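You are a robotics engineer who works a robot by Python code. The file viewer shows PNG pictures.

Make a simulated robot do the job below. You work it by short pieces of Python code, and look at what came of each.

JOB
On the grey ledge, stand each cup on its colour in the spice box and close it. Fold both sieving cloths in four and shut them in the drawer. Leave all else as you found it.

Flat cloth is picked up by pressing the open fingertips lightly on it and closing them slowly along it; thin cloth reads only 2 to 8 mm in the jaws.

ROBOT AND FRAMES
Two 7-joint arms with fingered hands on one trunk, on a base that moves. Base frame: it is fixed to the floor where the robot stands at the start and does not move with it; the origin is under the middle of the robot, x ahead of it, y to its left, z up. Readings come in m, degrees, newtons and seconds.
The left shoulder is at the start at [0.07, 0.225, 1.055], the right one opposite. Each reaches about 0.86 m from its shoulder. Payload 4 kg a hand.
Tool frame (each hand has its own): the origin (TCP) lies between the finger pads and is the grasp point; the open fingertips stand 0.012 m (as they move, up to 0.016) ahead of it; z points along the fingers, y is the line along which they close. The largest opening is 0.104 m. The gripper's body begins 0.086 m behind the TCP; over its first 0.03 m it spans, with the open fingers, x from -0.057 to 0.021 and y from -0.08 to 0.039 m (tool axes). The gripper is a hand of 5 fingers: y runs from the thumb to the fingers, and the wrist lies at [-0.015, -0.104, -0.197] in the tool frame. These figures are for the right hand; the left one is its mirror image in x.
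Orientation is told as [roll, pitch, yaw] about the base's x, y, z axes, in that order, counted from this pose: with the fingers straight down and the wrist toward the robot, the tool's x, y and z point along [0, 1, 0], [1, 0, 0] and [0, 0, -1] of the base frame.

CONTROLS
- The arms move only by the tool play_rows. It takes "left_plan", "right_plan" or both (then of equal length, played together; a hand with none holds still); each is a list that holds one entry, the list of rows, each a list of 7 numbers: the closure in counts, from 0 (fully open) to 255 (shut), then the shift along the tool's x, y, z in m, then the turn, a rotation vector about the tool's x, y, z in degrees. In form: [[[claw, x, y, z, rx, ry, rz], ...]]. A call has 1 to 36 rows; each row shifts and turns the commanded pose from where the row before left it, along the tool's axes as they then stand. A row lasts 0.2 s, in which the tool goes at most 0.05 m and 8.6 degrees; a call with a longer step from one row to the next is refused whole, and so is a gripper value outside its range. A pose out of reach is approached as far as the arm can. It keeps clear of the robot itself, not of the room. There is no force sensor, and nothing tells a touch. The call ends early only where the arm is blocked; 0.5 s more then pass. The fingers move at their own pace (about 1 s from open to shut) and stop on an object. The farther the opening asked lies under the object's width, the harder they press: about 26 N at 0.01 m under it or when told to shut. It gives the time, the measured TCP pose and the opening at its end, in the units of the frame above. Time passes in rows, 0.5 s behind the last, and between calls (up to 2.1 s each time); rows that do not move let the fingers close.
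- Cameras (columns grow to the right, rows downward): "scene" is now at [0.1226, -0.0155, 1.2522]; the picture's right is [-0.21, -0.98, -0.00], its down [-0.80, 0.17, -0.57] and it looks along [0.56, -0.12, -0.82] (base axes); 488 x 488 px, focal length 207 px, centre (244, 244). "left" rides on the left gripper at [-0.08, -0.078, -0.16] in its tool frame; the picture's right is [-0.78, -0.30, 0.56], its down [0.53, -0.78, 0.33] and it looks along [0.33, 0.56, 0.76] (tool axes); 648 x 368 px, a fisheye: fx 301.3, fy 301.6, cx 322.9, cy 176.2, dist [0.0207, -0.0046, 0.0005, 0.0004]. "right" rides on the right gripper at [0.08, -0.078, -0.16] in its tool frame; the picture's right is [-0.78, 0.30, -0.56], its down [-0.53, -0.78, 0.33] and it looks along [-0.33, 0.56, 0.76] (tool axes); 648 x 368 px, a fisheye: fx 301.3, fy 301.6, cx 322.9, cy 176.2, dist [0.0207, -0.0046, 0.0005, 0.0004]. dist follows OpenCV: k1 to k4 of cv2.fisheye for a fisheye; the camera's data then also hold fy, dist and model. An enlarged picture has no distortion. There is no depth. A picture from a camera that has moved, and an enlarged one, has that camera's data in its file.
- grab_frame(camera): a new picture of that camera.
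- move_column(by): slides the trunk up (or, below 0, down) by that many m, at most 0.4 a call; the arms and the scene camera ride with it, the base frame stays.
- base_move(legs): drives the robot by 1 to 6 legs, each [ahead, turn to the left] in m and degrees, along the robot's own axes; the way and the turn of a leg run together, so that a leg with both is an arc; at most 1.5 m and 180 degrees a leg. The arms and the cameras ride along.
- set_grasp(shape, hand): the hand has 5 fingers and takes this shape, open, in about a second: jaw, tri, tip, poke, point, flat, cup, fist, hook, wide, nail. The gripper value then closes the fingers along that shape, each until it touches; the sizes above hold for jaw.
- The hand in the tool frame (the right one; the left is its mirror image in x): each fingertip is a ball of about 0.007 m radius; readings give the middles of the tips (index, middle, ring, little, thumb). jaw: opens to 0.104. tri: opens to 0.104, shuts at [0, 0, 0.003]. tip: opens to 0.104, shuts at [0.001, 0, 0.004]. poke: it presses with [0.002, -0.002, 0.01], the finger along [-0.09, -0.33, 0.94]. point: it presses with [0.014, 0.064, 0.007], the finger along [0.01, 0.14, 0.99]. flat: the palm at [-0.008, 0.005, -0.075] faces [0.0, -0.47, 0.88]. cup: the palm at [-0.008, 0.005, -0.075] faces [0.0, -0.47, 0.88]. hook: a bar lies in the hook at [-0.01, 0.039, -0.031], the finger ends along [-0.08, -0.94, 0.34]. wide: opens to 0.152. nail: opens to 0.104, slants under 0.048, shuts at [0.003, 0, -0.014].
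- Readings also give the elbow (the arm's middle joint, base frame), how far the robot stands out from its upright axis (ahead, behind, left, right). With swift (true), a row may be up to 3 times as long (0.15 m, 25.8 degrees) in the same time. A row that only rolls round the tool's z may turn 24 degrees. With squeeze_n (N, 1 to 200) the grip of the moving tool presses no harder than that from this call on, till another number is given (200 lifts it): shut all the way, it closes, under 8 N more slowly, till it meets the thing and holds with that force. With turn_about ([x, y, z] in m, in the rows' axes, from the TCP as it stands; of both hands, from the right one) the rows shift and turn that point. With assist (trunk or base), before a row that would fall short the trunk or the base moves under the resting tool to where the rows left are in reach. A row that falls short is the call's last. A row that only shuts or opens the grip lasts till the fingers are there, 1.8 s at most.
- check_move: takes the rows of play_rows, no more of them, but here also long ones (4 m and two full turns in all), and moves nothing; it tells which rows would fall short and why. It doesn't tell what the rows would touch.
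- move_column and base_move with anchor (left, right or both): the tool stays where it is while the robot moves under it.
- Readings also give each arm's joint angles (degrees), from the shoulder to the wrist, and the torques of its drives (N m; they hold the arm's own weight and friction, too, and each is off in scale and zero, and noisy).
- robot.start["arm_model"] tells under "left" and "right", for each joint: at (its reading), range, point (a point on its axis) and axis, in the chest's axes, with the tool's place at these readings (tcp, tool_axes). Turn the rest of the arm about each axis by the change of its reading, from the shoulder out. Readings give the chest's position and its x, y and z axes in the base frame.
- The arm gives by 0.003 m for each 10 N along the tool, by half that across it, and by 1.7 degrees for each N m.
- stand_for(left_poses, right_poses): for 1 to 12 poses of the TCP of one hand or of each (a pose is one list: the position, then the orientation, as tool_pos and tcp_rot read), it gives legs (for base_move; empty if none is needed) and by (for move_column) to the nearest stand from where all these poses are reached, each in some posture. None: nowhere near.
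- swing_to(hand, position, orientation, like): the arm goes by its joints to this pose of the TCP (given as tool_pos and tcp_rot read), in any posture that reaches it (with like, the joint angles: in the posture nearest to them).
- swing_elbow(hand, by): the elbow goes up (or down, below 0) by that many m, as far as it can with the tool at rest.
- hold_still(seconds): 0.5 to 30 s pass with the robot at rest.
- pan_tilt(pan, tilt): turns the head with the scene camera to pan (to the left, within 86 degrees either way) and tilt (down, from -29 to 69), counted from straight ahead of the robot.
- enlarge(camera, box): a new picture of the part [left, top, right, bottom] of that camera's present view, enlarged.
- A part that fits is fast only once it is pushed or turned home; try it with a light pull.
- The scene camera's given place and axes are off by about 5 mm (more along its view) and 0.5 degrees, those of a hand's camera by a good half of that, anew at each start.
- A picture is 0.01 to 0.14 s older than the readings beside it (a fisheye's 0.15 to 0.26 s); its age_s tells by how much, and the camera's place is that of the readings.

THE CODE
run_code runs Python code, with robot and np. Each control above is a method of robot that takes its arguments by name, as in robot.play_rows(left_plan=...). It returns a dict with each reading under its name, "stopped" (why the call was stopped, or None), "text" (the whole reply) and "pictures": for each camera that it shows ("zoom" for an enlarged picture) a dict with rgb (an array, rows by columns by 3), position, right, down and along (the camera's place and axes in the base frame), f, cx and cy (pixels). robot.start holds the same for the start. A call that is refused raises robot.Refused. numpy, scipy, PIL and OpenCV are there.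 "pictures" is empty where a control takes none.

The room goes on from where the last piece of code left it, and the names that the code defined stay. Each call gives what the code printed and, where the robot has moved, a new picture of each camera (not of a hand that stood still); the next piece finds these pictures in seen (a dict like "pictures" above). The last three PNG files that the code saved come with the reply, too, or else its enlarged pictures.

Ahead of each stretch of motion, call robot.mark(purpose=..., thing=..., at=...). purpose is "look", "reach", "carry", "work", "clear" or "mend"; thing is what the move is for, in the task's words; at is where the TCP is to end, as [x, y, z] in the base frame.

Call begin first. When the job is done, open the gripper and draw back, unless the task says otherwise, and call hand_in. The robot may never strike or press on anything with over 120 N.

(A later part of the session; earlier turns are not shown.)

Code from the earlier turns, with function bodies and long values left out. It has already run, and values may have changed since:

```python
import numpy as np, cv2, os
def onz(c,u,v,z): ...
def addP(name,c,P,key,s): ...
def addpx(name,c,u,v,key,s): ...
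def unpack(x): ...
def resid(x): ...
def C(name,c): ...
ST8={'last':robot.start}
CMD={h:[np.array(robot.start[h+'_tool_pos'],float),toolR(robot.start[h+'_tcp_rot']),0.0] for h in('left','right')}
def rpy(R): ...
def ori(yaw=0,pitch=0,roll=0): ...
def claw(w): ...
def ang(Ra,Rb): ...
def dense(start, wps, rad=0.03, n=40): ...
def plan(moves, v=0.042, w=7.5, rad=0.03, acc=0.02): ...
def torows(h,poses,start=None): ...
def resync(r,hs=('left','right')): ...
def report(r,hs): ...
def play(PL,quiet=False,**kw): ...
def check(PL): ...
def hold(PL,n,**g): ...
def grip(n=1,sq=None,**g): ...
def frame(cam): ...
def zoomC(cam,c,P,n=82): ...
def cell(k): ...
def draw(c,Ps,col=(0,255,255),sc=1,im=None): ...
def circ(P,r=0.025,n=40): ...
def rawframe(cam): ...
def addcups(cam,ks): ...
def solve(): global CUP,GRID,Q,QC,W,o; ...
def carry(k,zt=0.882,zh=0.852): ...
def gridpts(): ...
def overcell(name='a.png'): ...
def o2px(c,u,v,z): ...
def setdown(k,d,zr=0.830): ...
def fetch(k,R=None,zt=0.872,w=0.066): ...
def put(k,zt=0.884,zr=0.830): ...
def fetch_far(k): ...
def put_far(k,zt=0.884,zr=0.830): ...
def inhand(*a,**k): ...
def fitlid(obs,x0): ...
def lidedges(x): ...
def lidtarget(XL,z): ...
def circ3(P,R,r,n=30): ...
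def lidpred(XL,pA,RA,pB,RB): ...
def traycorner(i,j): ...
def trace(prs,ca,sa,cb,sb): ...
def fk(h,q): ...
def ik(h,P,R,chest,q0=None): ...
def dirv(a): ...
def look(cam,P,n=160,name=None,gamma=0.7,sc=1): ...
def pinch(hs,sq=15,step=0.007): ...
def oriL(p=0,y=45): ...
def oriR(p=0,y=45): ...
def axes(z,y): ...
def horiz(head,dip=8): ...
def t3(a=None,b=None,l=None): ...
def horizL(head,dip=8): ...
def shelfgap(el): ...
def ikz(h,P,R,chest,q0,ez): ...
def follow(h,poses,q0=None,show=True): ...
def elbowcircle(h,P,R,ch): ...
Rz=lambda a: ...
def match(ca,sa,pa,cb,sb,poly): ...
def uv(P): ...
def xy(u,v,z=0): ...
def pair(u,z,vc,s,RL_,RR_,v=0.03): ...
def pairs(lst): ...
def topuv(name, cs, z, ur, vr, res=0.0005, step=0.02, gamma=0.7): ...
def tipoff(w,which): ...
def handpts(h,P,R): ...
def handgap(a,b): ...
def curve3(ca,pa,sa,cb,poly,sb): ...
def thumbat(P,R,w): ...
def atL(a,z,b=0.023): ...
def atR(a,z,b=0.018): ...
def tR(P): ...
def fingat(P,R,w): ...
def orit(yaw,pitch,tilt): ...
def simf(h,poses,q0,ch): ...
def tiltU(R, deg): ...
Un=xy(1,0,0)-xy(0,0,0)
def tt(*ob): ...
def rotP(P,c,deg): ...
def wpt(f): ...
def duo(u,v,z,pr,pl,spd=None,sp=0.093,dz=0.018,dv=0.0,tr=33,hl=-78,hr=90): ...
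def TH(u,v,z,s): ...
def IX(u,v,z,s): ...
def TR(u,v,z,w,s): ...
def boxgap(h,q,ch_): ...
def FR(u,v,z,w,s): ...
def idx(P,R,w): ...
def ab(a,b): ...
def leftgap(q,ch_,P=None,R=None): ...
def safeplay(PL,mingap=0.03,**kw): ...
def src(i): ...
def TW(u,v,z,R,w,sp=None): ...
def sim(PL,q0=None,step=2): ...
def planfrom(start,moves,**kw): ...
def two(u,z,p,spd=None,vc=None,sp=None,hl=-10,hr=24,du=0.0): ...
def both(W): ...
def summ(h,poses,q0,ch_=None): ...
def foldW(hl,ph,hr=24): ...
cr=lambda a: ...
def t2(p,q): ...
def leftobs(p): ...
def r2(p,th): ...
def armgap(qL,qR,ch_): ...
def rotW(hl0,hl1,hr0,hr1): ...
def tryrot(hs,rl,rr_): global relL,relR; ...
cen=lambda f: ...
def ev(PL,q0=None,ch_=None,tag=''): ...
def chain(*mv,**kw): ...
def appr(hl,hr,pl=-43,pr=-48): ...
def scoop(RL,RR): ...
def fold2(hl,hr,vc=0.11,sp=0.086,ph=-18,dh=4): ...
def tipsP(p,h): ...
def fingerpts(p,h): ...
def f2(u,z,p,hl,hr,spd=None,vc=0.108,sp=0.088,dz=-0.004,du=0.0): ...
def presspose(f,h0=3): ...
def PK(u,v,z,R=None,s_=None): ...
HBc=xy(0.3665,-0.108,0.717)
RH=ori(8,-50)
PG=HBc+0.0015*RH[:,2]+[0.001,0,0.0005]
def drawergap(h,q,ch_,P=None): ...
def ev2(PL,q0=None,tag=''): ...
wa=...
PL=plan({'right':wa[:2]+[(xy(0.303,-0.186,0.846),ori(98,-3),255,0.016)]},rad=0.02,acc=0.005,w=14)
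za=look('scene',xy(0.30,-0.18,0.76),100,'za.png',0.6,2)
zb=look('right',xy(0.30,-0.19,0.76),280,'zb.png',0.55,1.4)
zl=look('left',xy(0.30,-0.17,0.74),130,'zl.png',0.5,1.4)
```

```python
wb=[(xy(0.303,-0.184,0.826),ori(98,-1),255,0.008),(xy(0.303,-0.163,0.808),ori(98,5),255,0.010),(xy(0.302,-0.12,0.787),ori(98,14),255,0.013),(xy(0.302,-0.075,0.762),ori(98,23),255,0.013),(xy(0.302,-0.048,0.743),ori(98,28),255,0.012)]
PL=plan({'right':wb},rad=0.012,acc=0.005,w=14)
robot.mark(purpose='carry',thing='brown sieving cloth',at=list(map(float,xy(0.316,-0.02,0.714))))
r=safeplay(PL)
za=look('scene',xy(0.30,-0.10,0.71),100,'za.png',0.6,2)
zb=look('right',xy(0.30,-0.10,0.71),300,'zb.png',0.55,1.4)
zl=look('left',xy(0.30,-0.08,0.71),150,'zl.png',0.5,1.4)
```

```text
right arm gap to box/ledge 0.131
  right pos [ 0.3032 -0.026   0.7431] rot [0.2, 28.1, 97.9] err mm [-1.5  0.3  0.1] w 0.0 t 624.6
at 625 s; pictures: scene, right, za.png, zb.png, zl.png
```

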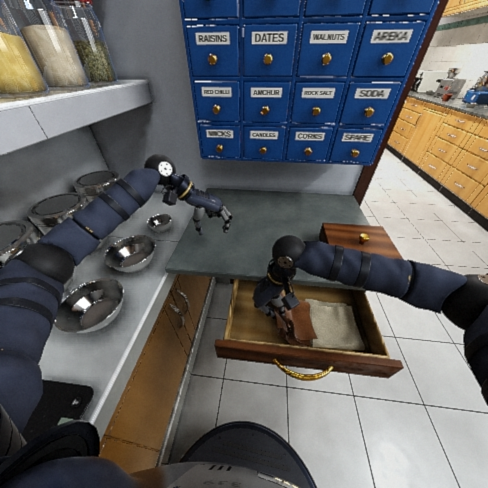

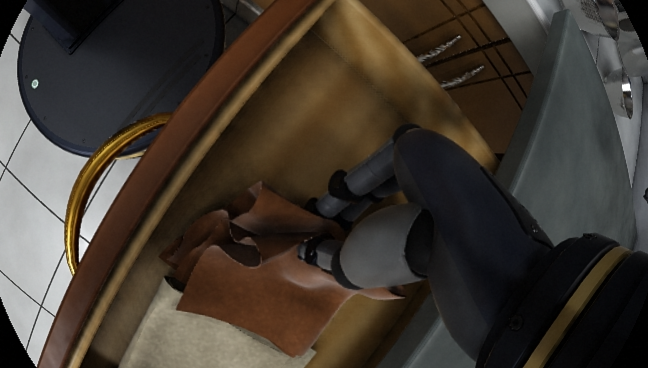

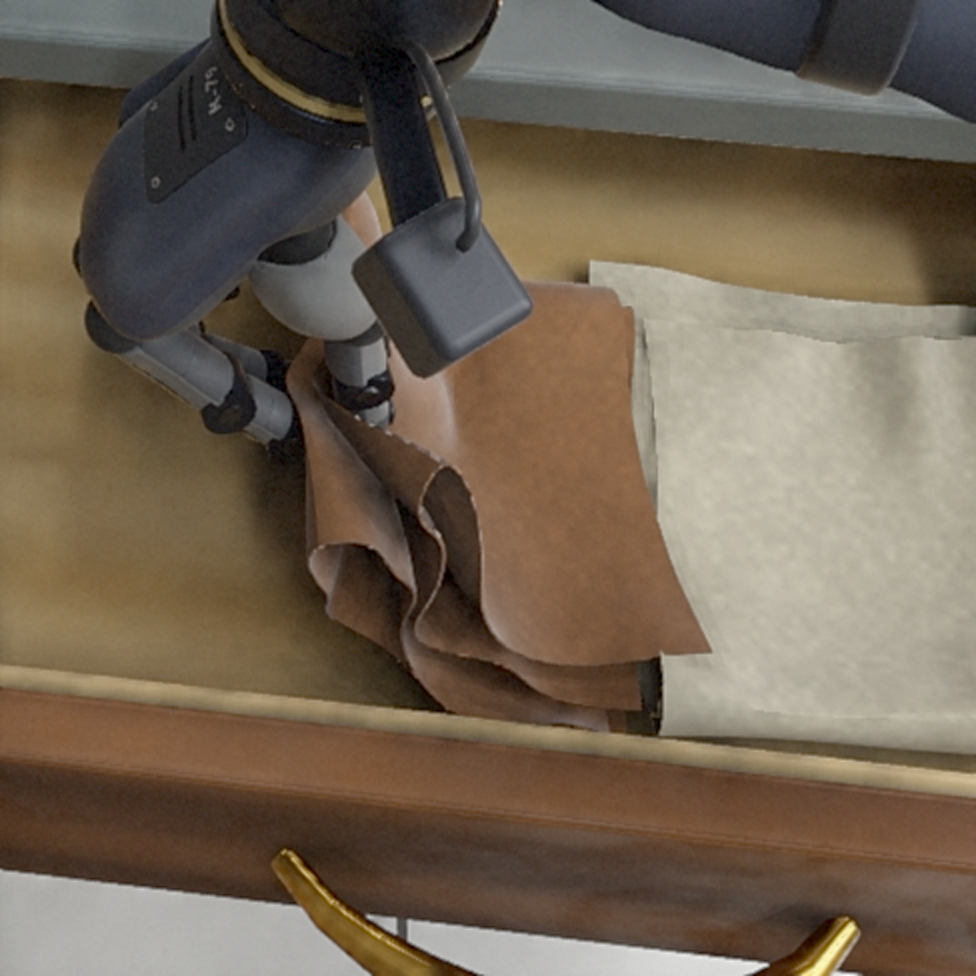

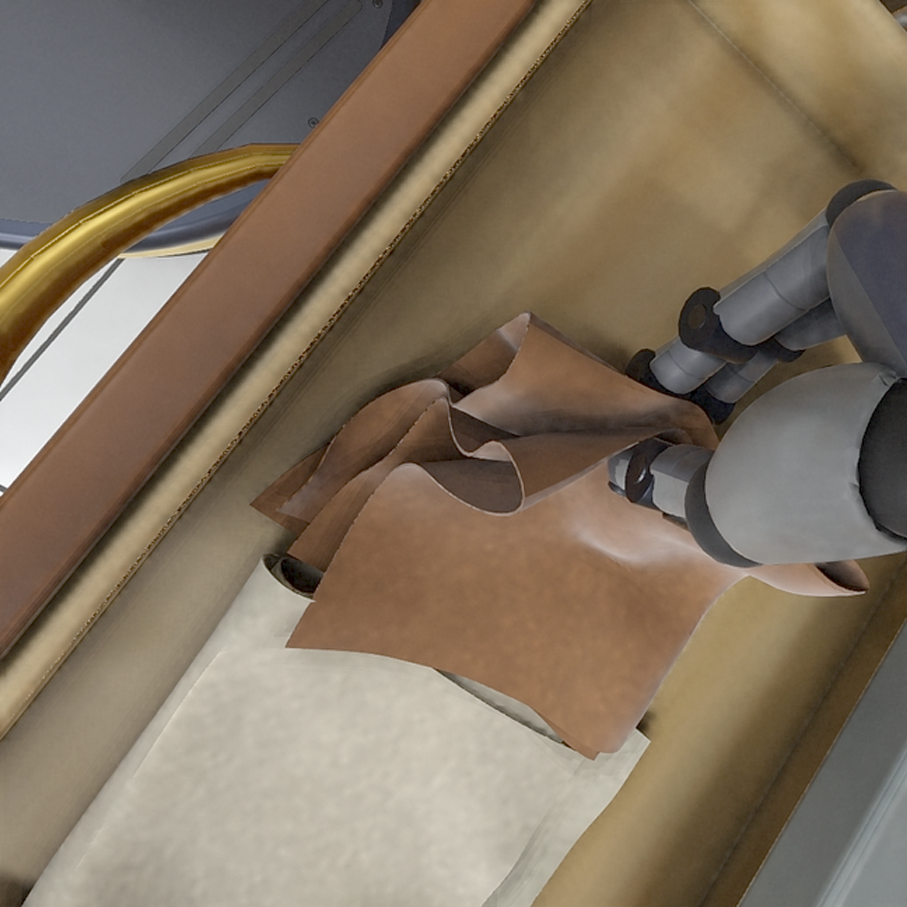

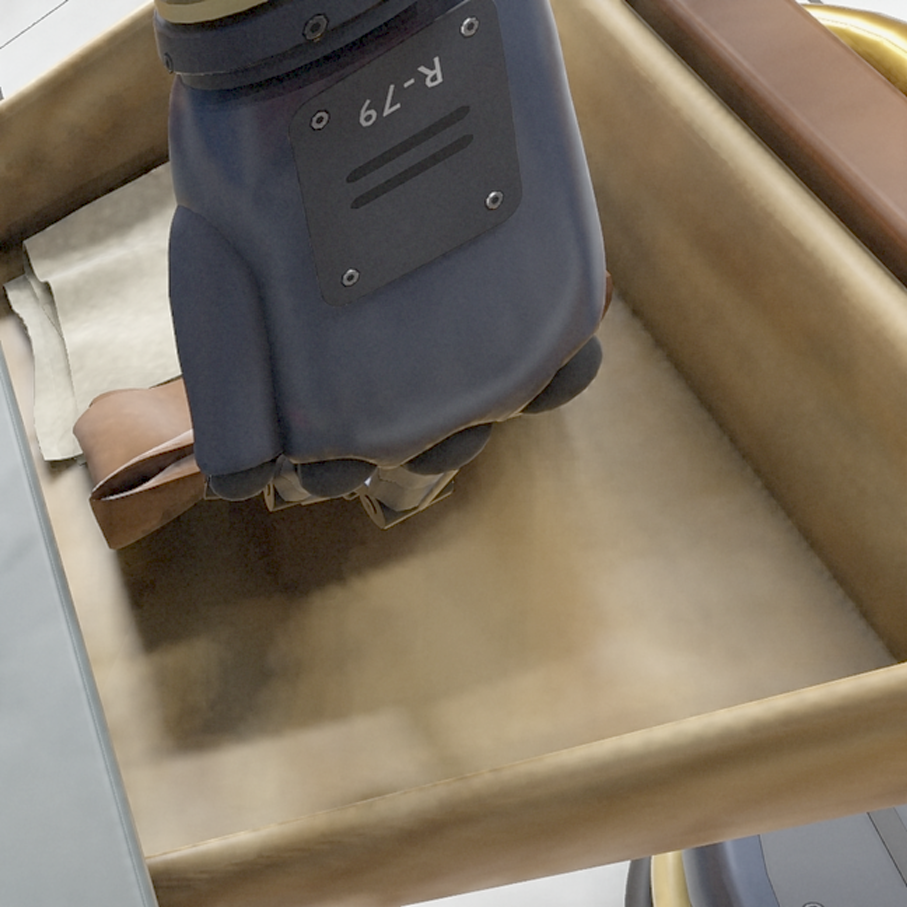

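```python
P_,R_=CMD['right'][0],CMD['right'][1]
for nm,a,b in (('PIP',(232,412),(703,322)),('MCP',(108,325),(858,215))):
    X=tt((za,a,2),(zb,b,1.4));print(nm,np.round(R_.T@(X-P_),4))
for p in ((565,385),(450,455),(335,480),(240,485)):
    # knuckle balls seen from the left camera, taken at tool z -0.075
    A_=onz(zl,p[0]/1.4,p[1]/1.4,0.9);B_=onz(zl,p[0]/1.4,p[1]/1.4,0.7);a=R_.T@(A_-P_);b=R_.T@(B_-P_);s=(-0.075-a[2])/(b[2]-a[2]);print('knuckle',np.round(a+s*(b-a),4))
print('k4');tt((za,(711,653),2),(zb,(286,647),1.4))
print('k3');tt((za,(640,708),2),(zb,(288,553),1.4))
print('k2',np.round(uv(onz(zb,277/1.4,510/1.4,0.692)),3),'k1',np.round(uv(onz(zb,250/1.4,504/1.4,0.688)),3))
print('spine bottom');tt((za,(632,307),2),(zb,(597,758),1.4))
print('centre corner');tt((zl,(92,497),1.4),(zb,(866,592),1.4))
print('loop lead');tt((za,(335,545),2),(zb,(528,313),1.4))
print('loop trail');tt((za,(447,465),2),(zb,(520,505),1.4))
print('wall top inner',[np.round(uv(onz(zl,p[0]/1.4,p[1]/1.4,0.751)),4).tolist() for p in ((150,857),(520,758),(900,662))])
```

```text
[ 0.2799 -0.0205] 0.772 [0.0004, 0.0004]
PIP [ 0.0202  0.012  -0.0392]
[0.2854 0.0143] 0.7975 [0.0008, 0.0008]
MCP [ 0.0123  0.0303 -0.0778]
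knuckle [ 0.0166  0.0327 -0.075 ]
knuckle [-0.0061  0.0369 -0.075 ]
knuckle [-0.0279  0.0309 -0.075 ]
knuckle [-0.0464  0.0216 -0.075 ]
k4
[ 0.2605 -0.1599] 0.7035 [0.0003, 0.0003]
k3
[ 0.2453 -0.1395] 0.698 [0.0005, 0.0005]
k2 [ 0.235 -0.132] k1 [ 0.228 -0.136]
spine bottom
[ 0.3743 -0.1531] 0.6974 [0.0001, 0.0001]
centre corner
[ 0.3774 -0.0494] 0.7578 [0.0013, 0.0013]
loop lead
[ 0.2438 -0.0451] 0.7772 [0.0024, 0.0024]
loop trail
[ 0.2681 -0.0765] 0.7767 [0.0002, 0.0002]
wall top inner [[0.3891, 0.0862], [0.3057, 0.0845], [0.2437, 0.0845]]
at 625 s; pictures: none, as the robot has not moved
```

```python
wb=[(xy(0.304,-0.022,0.727),ori(98,31),255,0.011),(xy(0.308,-0.011,0.712),ori(97,33),255,0.008)]
PL=plan({'right':wb},rad=0.012,acc=0.005,w=14);ev2(PL)
r=safeplay(PL)
za=look('scene',xy(0.30,-0.07,0.70),100,'za.png',0.6,2)
zb=look('right',xy(0.30,-0.07,0.70),320,'zb.png',0.55,1.4)
zl=look('left',xy(0.31,-0.04,0.71),170,'zl.png',0.5,1.4)
```

```text
6 armgap 9.000
      right {'lim': 34, 'j6': [-81, -80], 'ez': [0.97, 0.98], 'err': 0, 'qend': [75, 11, -93, 90, 77, -81, -17], 'gap': 0.123}
       right drawer gap [0.03, 0.028, 0.023, 0.015, 0.008, 0.002]
right arm gap to box/ledge 0.123
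  right pos [0.3064 0.0108 0.7122] rot [0.1, 33.0, 96.9] err mm [-1.6 -0.2  0.2] w 0.0 t 626.8
at 627 s; pictures: scene, right, za.png, zb.png, zl.png
```

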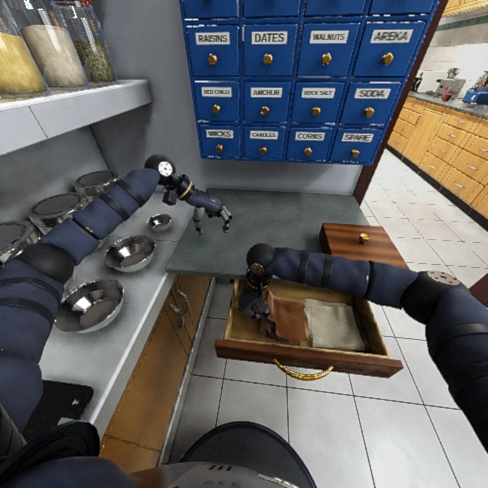

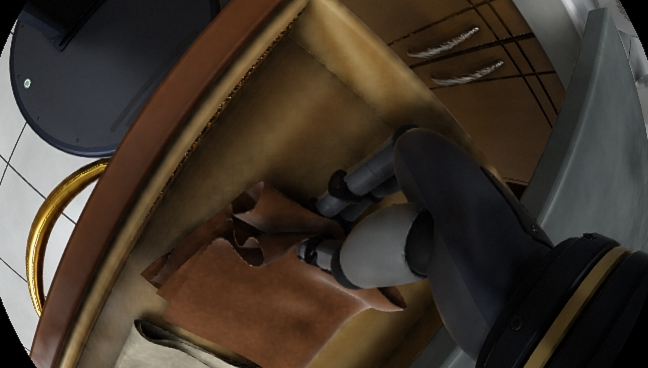

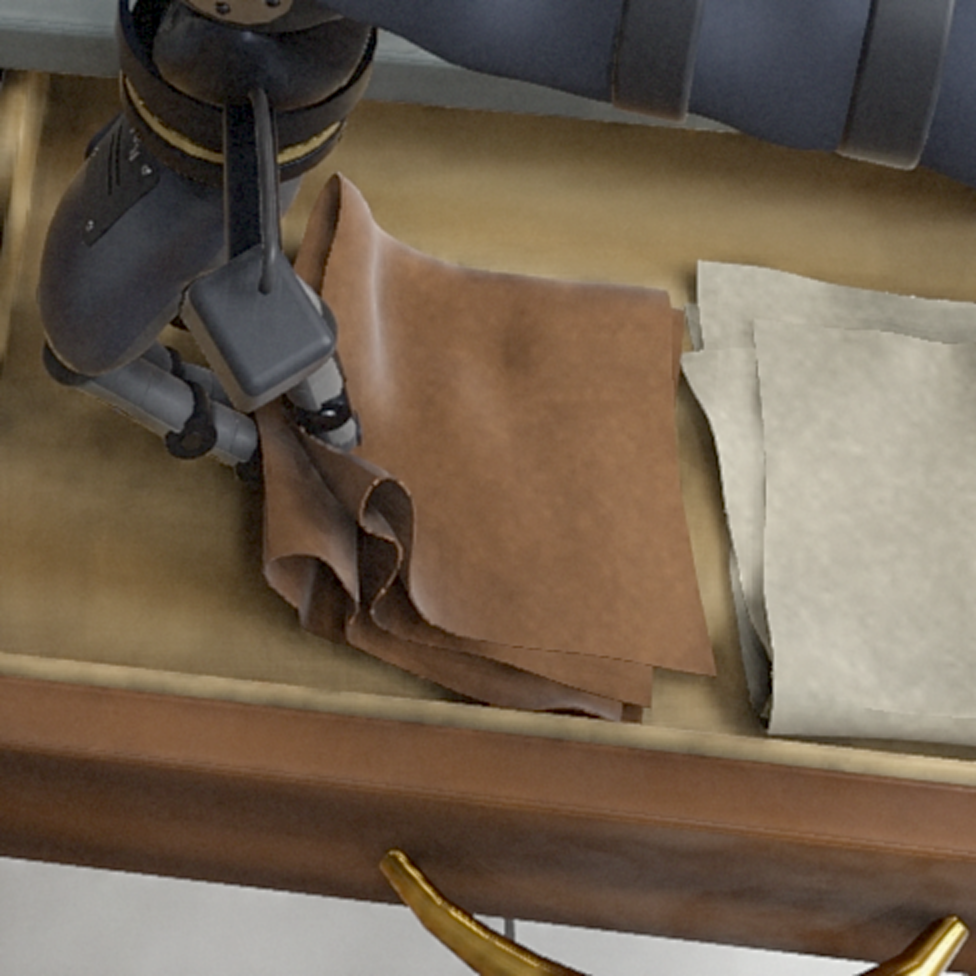

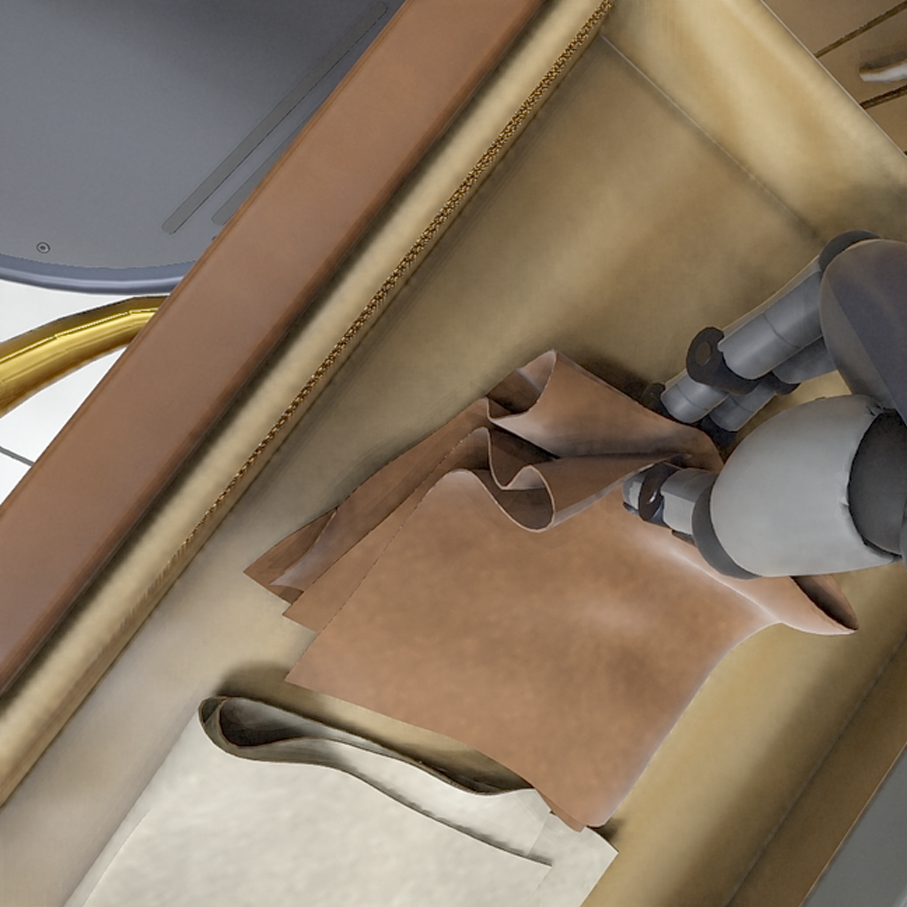

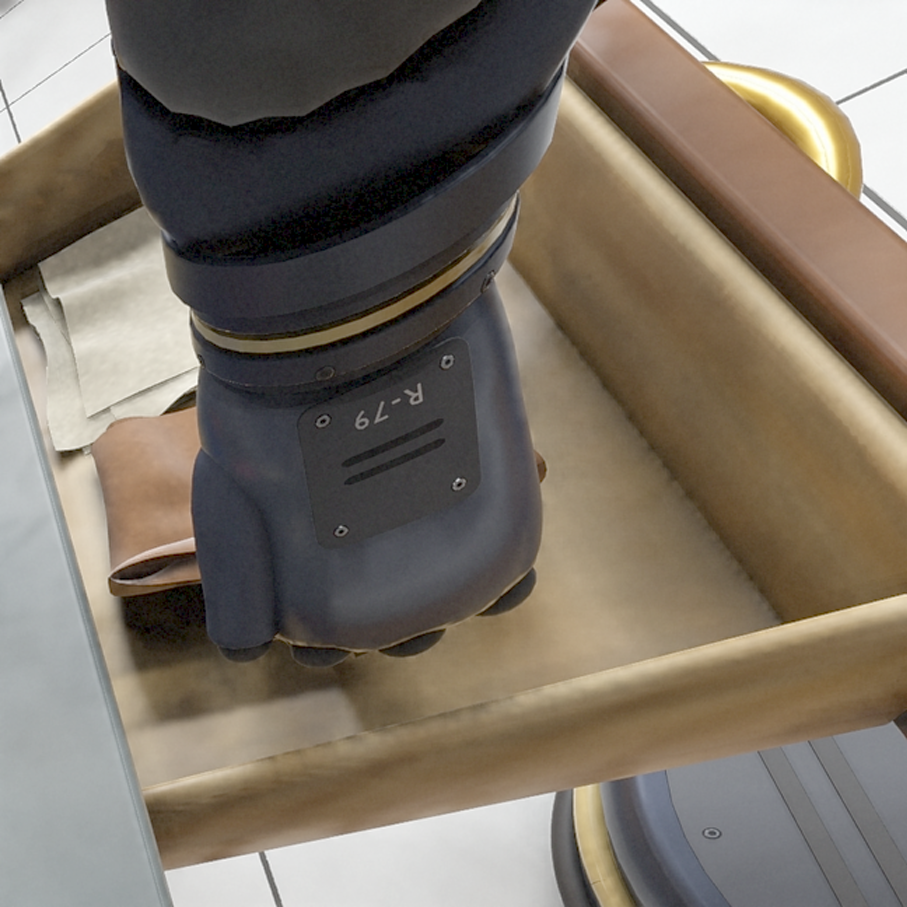

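```python
R0=ori(97,33)
P0=[(xy(0.308,-0.011,0.713),R0,claw(0.008)),(xy(0.308,-0.010,0.715),R0,claw(0.017)),(xy(0.308,-0.007,0.719),R0,claw(0.023))]
rel=[(xy(0.308,0.000,0.729),R0,claw(0.026),0.010),(xy(0.307,0.016,0.749),R0,claw(0.028),0.013),(xy(0.306,0.034,0.775),ori(96,29),claw(0.03),0.02),(xy(0.305,0.02,0.81),ori(88,14),claw(0.035),0.03),(xy(0.305,-0.045,0.81),ori(72,-6),claw(0.04),0.03)]
PL=planfrom({'right':P0[-1]},{'right':rel},rad=0.008,w=9);PL={'right':P0+PL['right']};q=ev2(PL)
def wallgap(P,R,c):
    w=0.104*(1-c/255);pts=[((-0.006,0.036,-0.075),0.011),((0.015,0.032,-0.075),0.011),((-0.028,0.031,-0.075),0.011),((-0.008,0.018+w*0.45,-0.036),0.011),((-0.008,0.012+w/2,-0.012),0.009),((-0.008,0.008+w/2,0.004),0.008),((-0.03,0.025,-0.04),0.011)]
    g=9
    for p,r_ in pts:
        X=P+R@np.array(p);v=uv(X)[1];d=np.hypot(max(0.0845-v,0,v-0.094),max(X[2]-0.751,0))-r_;g=min(g,d)
    return round(float(g),3)
print([wallgap(*x) for x in PL['right']])
assert min(wallgap(*x) for x in PL['right'])>0.006
robot.mark(purpose='clear',thing='brown sieving cloth',at=list(map(float,xy(0.305,-0.045,0.81))))
r=safeplay(PL)
za=look('scene',xy(0.30,-0.06,0.70),100,'za.png',0.6,2)
zb=look('right',xy(0.30,-0.06,0.69),260,'zb.png',0.55,1.4)
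zl=look('left',xy(0.31,-0.05,0.70),170,'zl.png',0.5,1.4)
```

```text
16 armgap 9.000
      right {'lim': 26, 'j6': [-84, -56], 'ez': [0.95, 0.99], 'err': 0, 'qend': [65, 42, -72, 118, 75, -56, -1], 'gap': 0.124}
       right drawer gap [0.003, 0.002, 0.002, 0.003, 0.007, 0.014, 0.026, 0.042, 0.053, 0.065, 0.076, 0.08, 0.081, 0.082, 0.083, 0.083]
[0.014, 0.013, 0.012, 0.013, 0.018, 0.017, 0.016, 0.021, 0.031, 0.042, 0.054, 0.066, 0.079, 0.093, 0.107, 0.113]
right arm gap to box/ledge 0.124
  right pos [ 0.3064 -0.0231  0.8106] rot [0.0, -5.9, 72.1] err mm [-1.  -0.   0.6] w 0.0399 t 631.7
at 632 s; pictures: scene, right, za.png, zb.png, zl.png
```

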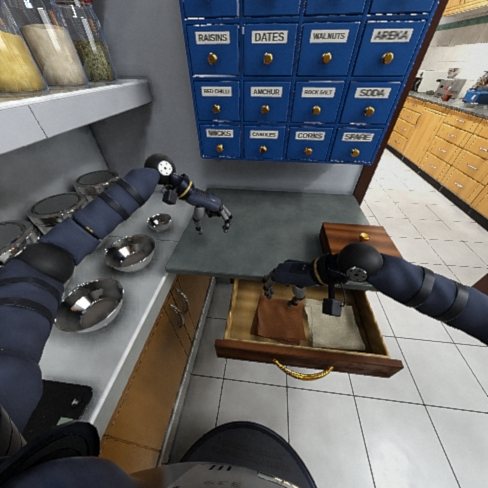

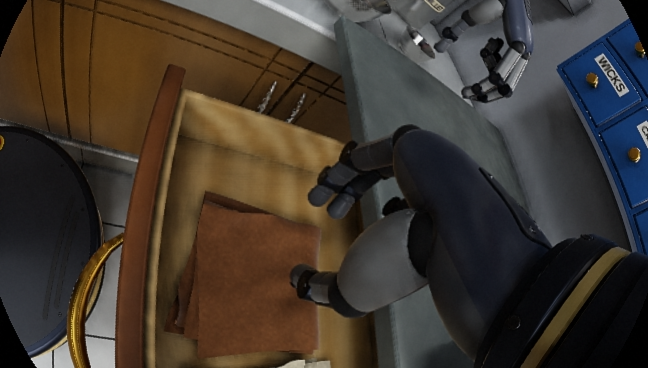

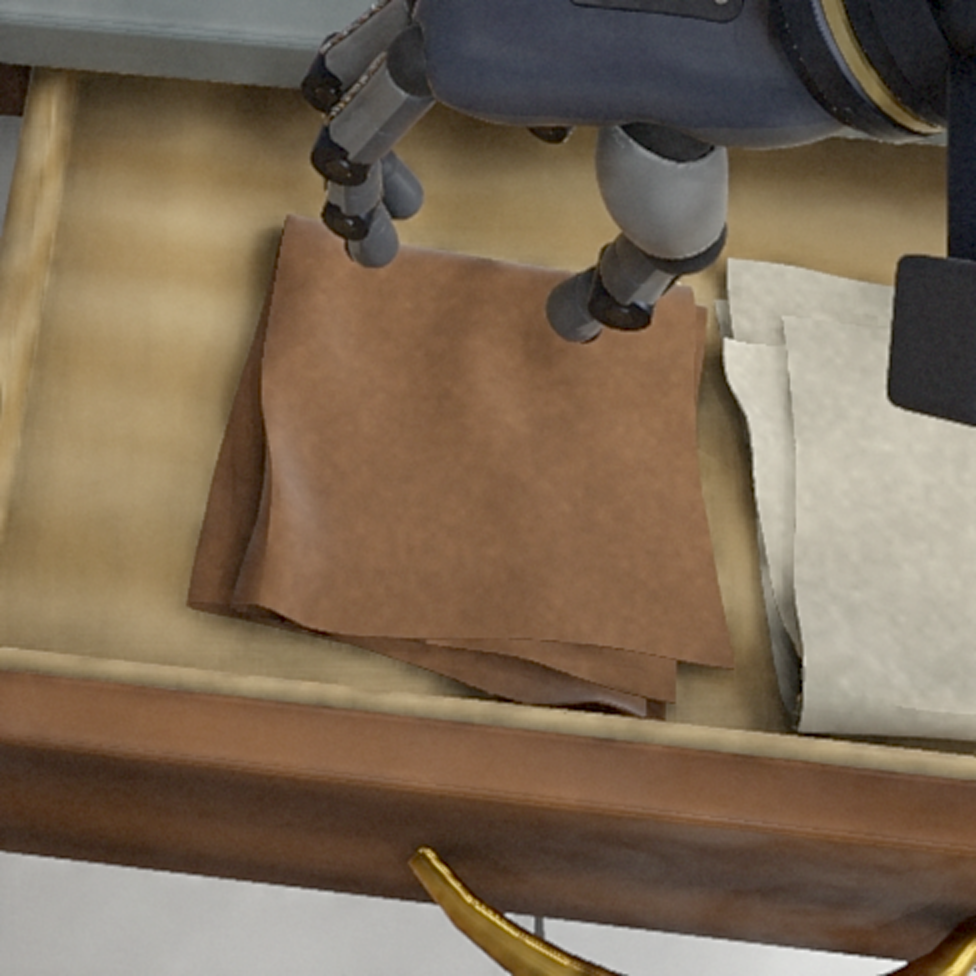

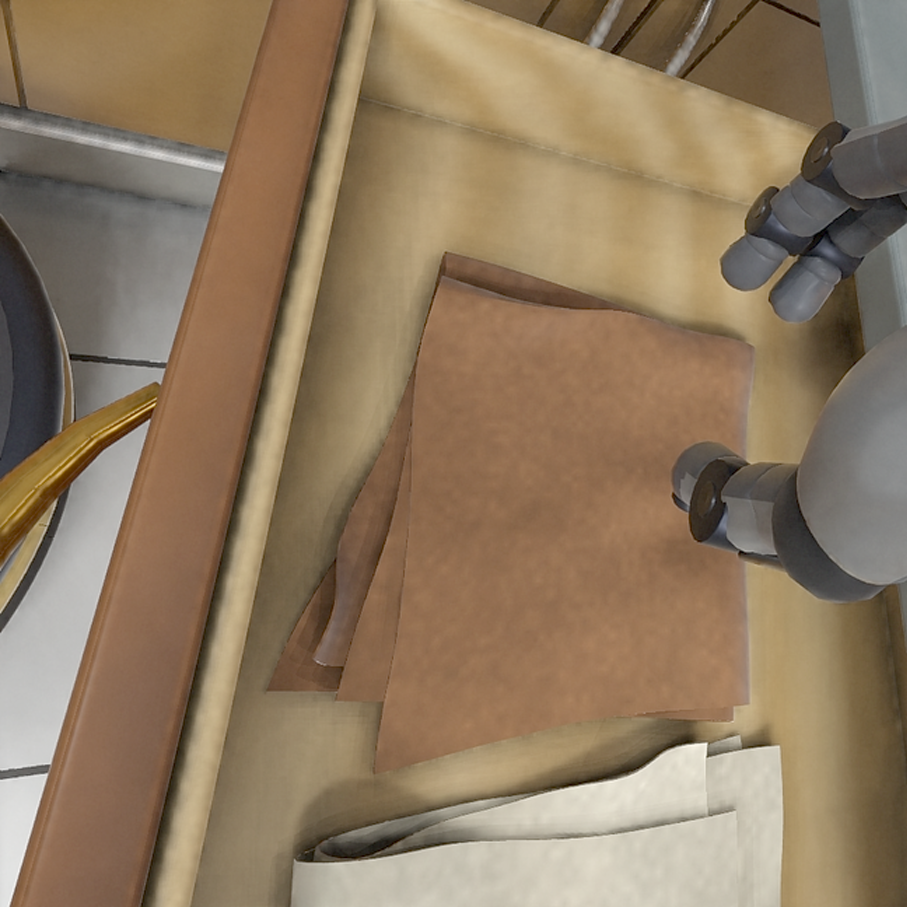

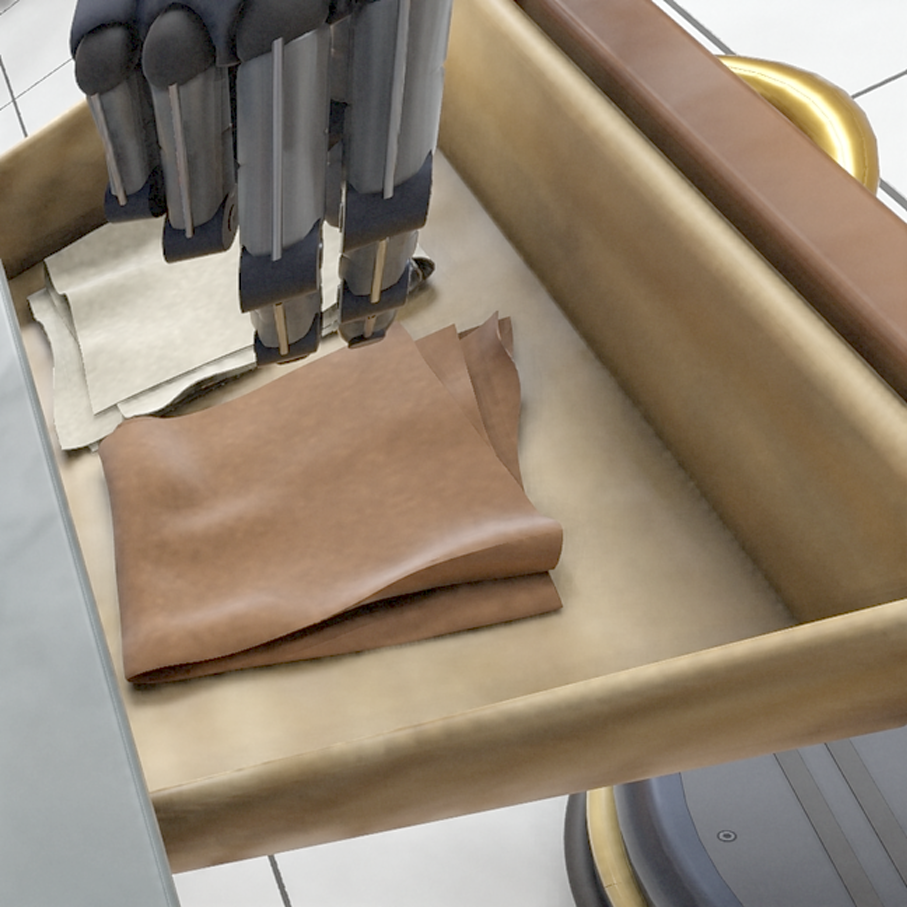

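```python
K=[tt((zb,a,1.4),(zl,b,1.4)) for a,b in (((268,690),(511,317)),((313,660),(497,312)),((336,699),(455,324)),((375,772),(398,320)))]
print(np.round([[np.linalg.norm(a-b) for a in K] for b in K],3))
print('centre');tt((zb,(753,346),1.4),(zl,(128,680),1.4))
print('low loop');tt((zb,(445,252),1.4),(zl,(562,607),1.4))
print('up loop');tt((zb,(440,277),1.4),(zl,(562,535),1.4))
print('spine end');tt((zb,(748,703),1.4),(za,(692,289),2))
pts=[(268,690),(336,560),(412,375),(445,252),(610,305),(753,346),(748,703),(733,721),(630,717),(375,772)]
Q=np.array([uv(onz(zb,p[0]/1.4,p[1]/1.4,0.692)) for p in pts]);print(np.round(Q,3).tolist())
import cv2
print('area',cv2.contourArea(Q.astype(np.float32)),'hull',cv2.contourArea(cv2.convexHull(Q.astype(np.float32))),cv2.minAreaRect(Q.astype(np.float32)))
cR=frame('right');topuv('top.png',[zb],0.69,(0.2,0.42),(-0.17,0.05),res=0.0003)
```

```text
[ 0.2275 -0.1068] 0.6886 [0.0015, 0.0015]
[ 0.2353 -0.1007] 0.7008 [0.0014, 0.0014]
[ 0.2438 -0.1105] 0.6938 [0.0012, 0.0012]
[ 0.2567 -0.1287] 0.6913 [0.0014, 0.0014]
[[0.    0.016 0.017 0.037]
 [0.016 0.    0.015 0.036]
 [0.017 0.015 0.    0.022]
 [0.037 0.036 0.022 0.   ]]
centre
[0.3895 0.0065] 0.6971 [0.001, 0.001]
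low loop
[0.2577 0.0272] 0.6893 [0.001, 0.001]
up loop
[0.2539 0.0098] 0.7056 [0.0002, 0.0002]
spine end
[ 0.3659 -0.1244] 0.7144 [0.0001, 0.0001]
[[0.228, -0.108], [0.239, -0.077], [0.253, -0.021], [0.258, 0.025], [0.324, 0.016], [0.394, 0.008], [0.381, -0.127], [0.375, -0.131], [0.334, -0.126], [0.258, -0.129]]
area 0.020647590911886712 hull 0.02145299502492036 ((0.31233736872673035, -0.05887039750814438), (0.15361137688159943, 0.15428800880908966), 82.77668762207031)
at 632 s; pictures: top.png
```

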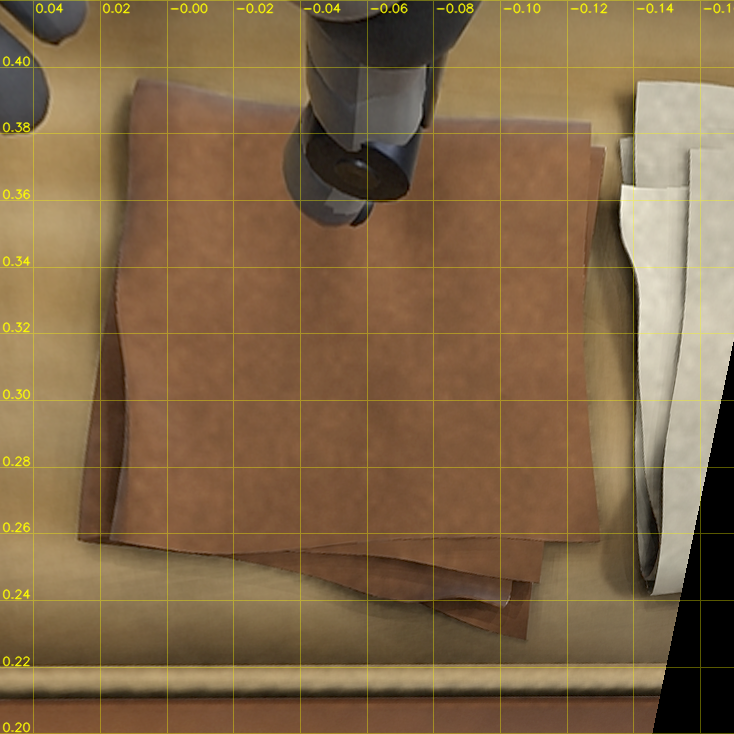

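```python
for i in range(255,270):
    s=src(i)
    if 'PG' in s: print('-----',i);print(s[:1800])
print(PG,uv(PG),Un)
print('handle now');tt((zb,(155,400),1.4),(za,(425,855),2))
zh=look('scene',xy(0.16,-0.11,0.72),90,'za.png',0.7,2)
zr=look('right',xy(0.16,-0.11,0.72),260,'zb.png',0.6,1.3)
```

```text
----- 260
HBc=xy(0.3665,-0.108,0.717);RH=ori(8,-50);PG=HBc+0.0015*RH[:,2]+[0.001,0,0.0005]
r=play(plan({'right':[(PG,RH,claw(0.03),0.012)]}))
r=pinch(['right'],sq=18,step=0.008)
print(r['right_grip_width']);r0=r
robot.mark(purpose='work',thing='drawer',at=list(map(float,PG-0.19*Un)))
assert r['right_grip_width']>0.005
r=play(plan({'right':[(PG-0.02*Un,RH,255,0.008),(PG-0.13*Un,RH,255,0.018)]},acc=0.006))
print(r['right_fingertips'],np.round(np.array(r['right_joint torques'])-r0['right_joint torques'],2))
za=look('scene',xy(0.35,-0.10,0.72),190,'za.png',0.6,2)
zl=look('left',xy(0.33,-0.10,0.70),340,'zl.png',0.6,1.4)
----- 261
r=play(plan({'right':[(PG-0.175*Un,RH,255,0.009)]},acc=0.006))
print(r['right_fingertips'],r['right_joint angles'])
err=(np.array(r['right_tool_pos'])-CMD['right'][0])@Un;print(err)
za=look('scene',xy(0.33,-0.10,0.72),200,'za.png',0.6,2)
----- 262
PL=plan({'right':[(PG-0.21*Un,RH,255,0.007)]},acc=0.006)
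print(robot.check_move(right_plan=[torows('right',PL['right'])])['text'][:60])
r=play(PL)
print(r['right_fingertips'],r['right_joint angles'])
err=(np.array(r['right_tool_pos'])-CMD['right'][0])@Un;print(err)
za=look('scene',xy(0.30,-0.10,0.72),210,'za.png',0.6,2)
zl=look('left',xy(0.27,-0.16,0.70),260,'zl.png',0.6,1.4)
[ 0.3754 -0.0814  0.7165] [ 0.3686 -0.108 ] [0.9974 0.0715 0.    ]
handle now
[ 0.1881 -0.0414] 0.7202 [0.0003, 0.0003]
at 632 s; pictures: za.png, zb.png
```

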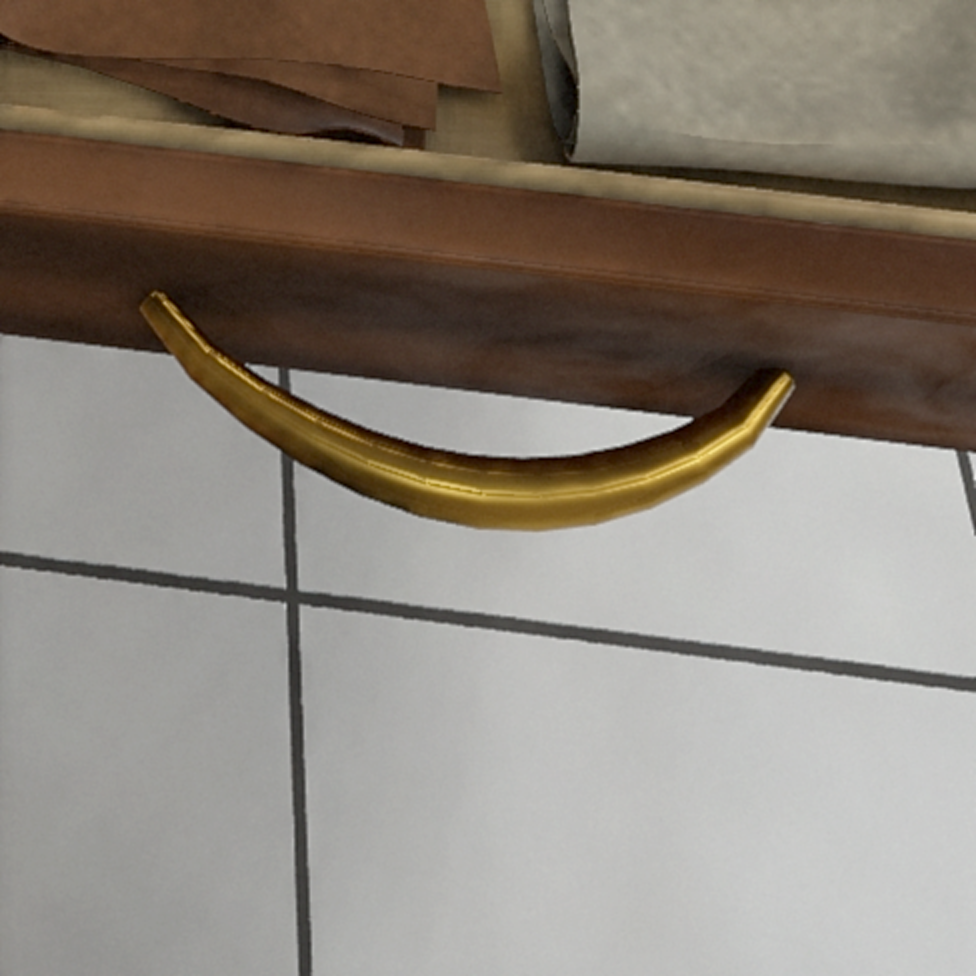

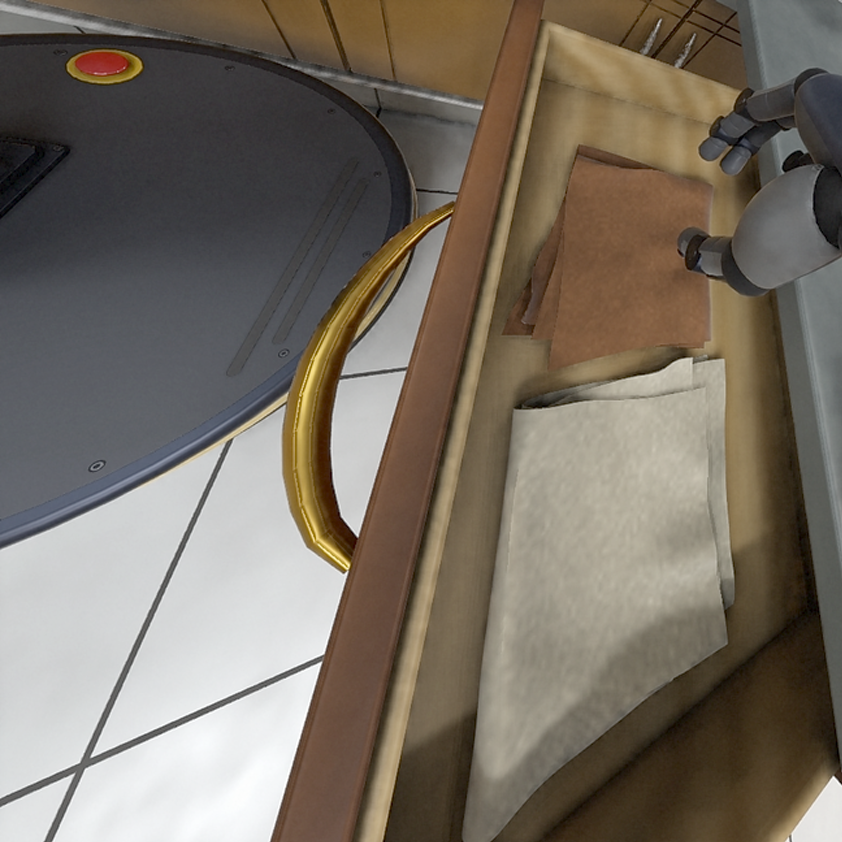

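```python
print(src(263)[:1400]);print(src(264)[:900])
print('handle mid');curve3(zh,[(440,482),(480,490),(520,493)],2,zr,[(400,243),(360,285),(330,335),(310,390),(305,440),(312,495),(335,550)],1.3)
print(np.round(uv(HBc-0.21*Un),4),HBc[2])
PGo=PG-0.21*Un;Pb=PGo-0.015*RH[:,2]
wr=[(xy(0.275,-0.075,0.815),ori(42,-36),claw(0.034),None),(xy(0.215,-0.09,0.805),ori(13,-56),claw(0.03),None),(Pb+[0,0,0.062],ori(9,-58),claw(0.03),0.025),(Pb+[0,0,0.004],RH,claw(0.03),0.015),(PGo,RH,claw(0.03),0.008)]
PL=plan({'right':wr},rad=0.012);q=ev2(PL)
Q=summ('right',PL['right'],ST8['last']['right_joint angles'])[1];print(np.round(np.array(Q)).astype(int).tolist())
print(robot.check_move(right_plan=[torows('right',PL['right'][:36])])['text'][:300])
```

```text
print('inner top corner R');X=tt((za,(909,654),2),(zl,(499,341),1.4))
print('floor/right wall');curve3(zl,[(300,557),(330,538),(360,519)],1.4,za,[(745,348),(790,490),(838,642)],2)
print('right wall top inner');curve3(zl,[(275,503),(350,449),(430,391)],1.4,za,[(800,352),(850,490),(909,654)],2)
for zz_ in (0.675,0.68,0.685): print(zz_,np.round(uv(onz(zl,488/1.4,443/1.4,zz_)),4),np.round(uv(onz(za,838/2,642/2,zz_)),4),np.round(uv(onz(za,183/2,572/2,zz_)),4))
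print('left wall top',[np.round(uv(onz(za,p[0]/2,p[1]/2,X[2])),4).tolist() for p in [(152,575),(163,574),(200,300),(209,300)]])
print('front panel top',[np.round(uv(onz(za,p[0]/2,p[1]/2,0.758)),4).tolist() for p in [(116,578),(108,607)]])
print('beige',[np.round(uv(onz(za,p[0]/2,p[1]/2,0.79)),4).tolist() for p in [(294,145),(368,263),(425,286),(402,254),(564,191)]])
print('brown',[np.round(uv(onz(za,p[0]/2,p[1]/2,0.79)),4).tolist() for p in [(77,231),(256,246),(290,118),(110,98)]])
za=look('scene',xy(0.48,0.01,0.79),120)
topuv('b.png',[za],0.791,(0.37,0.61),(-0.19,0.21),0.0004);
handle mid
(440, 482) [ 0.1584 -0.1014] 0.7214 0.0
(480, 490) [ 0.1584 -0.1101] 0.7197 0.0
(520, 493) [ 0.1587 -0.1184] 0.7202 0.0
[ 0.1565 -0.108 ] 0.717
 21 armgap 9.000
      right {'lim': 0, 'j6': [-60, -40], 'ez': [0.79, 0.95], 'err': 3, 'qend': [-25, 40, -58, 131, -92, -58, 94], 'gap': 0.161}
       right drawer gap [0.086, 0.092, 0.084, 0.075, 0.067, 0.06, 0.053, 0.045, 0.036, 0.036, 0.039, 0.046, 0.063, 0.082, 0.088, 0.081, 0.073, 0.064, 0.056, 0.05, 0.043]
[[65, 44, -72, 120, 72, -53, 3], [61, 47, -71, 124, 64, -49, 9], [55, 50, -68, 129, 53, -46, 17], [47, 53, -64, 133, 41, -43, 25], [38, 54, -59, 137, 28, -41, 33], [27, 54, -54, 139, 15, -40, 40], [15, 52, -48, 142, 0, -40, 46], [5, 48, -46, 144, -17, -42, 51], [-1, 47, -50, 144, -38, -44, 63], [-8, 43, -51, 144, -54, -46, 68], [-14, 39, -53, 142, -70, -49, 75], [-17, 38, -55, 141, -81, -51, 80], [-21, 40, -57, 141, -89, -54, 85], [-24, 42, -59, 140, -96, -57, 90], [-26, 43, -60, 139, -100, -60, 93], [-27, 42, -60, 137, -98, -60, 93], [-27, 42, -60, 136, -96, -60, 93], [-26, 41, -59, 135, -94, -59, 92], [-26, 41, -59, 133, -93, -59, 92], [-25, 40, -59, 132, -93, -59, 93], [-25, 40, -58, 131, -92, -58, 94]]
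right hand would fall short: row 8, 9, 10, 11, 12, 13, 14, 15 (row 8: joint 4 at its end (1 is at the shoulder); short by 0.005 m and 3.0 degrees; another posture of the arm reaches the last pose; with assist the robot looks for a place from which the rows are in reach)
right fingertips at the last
at 632 s; pictures: scene
```

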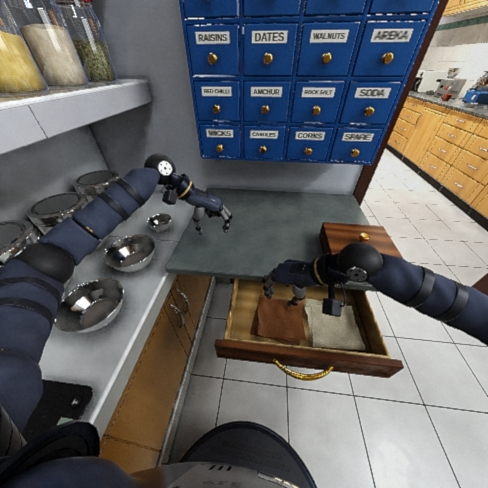

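```python
for a,b,c in (((0.315,-0.06,0.80,36,-42),(0.25,-0.075,0.80,14,-60),-62),((0.32,-0.05,0.795,34,-46),(0.25,-0.07,0.795,12,-62),-64),((0.30,-0.04,0.80,40,-44),(0.235,-0.06,0.797,16,-62),-62)):
    wr=[(xy(*a[:3]),ori(*a[3:]),claw(0.034),None),(xy(*b[:3]),ori(*b[3:]),claw(0.03),None),(Pb+[-0.002,0,0.064],ori(9,c),claw(0.03),0.03),(Pb+[0,0,0.004],RH,claw(0.03),0.018),(PGo,RH,claw(0.03),0.008)]
    PL=plan({'right':wr},rad=0.015);q=ev2(PL)
    Q=summ('right',PL['right'],ST8['last']['right_joint angles'])[1];print([int(x[3]) for x in Q])
    print(robot.check_move(right_plan=[torows('right',PL['right'][:36])])['text'][:130])
```

```text
22 armgap 9.000
      right {'lim': 7, 'j6': [-53, -20], 'ez': [0.76, 0.95], 'err': 0, 'qend': [-42, 27, -38, 131, -102, -38, 97], 'gap': 0.158}
       right drawer gap [0.084, 0.085, 0.086, 0.077, 0.069, 0.06, 0.051, 0.04, 0.028, 0.021, 0.015, 0.014, 0.031, 0.055, 0.081, 0.089, 0.083, 0.075, 0.064, 0.056, 0.05, 0.043]
[119, 122, 126, 128, 131, 132, 133, 133, 135, 136, 135, 134, 135, 136, 136, 136, 135, 134, 134, 133, 132, 130]
every row is in reach
right fingertips at the last pose, as now bent (base frame): [[0.183, -0.084, 0.735], [0.186, -0.102, 0.735]
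 23 armgap 9.000
      right {'lim': 9, 'j6': [-53, -16], 'ez': [0.75, 0.95], 'err': 0, 'qend': [-43, 25, -37, 131, -104, -36, 98], 'gap': 0.158}
       right drawer gap [0.084, 0.084, 0.085, 0.076, 0.067, 0.058, 0.048, 0.037, 0.024, 0.014, 0.009, 0.005, 0.02, 0.044, 0.07, 0.089, 0.087, 0.081, 0.073, 0.064, 0.056, 0.05, 0.043]
[119, 122, 125, 128, 130, 131, 132, 131, 132, 133, 132, 131, 132, 134, 134, 134, 134, 134, 134, 133, 133, 132, 130]
every row is in reach
right fingertips at the last pose, as now bent (base frame): [[0.183, -0.084, 0.735], [0.186, -0.102, 0.736]
 21 armgap 9.000
      right {'lim': 8, 'j6': [-53, -15], 'ez': [0.76, 0.95], 'err': 0, 'qend': [-43, 26, -37, 131, -103, -37, 98], 'gap': 0.159}
       right drawer gap [0.084, 0.086, 0.082, 0.071, 0.061, 0.051, 0.041, 0.028, 0.02, 0.014, 0.012, 0.026, 0.05, 0.076, 0.09, 0.085, 0.076, 0.065, 0.057, 0.05, 0.043]
[119, 123, 126, 129, 131, 133, 133, 134, 135, 135, 133, 133, 135, 136, 136, 135, 135, 134, 133, 132, 130]
every row is in reach
right fingertips at the last pose, as now bent (base frame): [[0.183, -0.084, 0.735], [0.186, -0.102, 0.735]
at 632 s; pictures: scene
```

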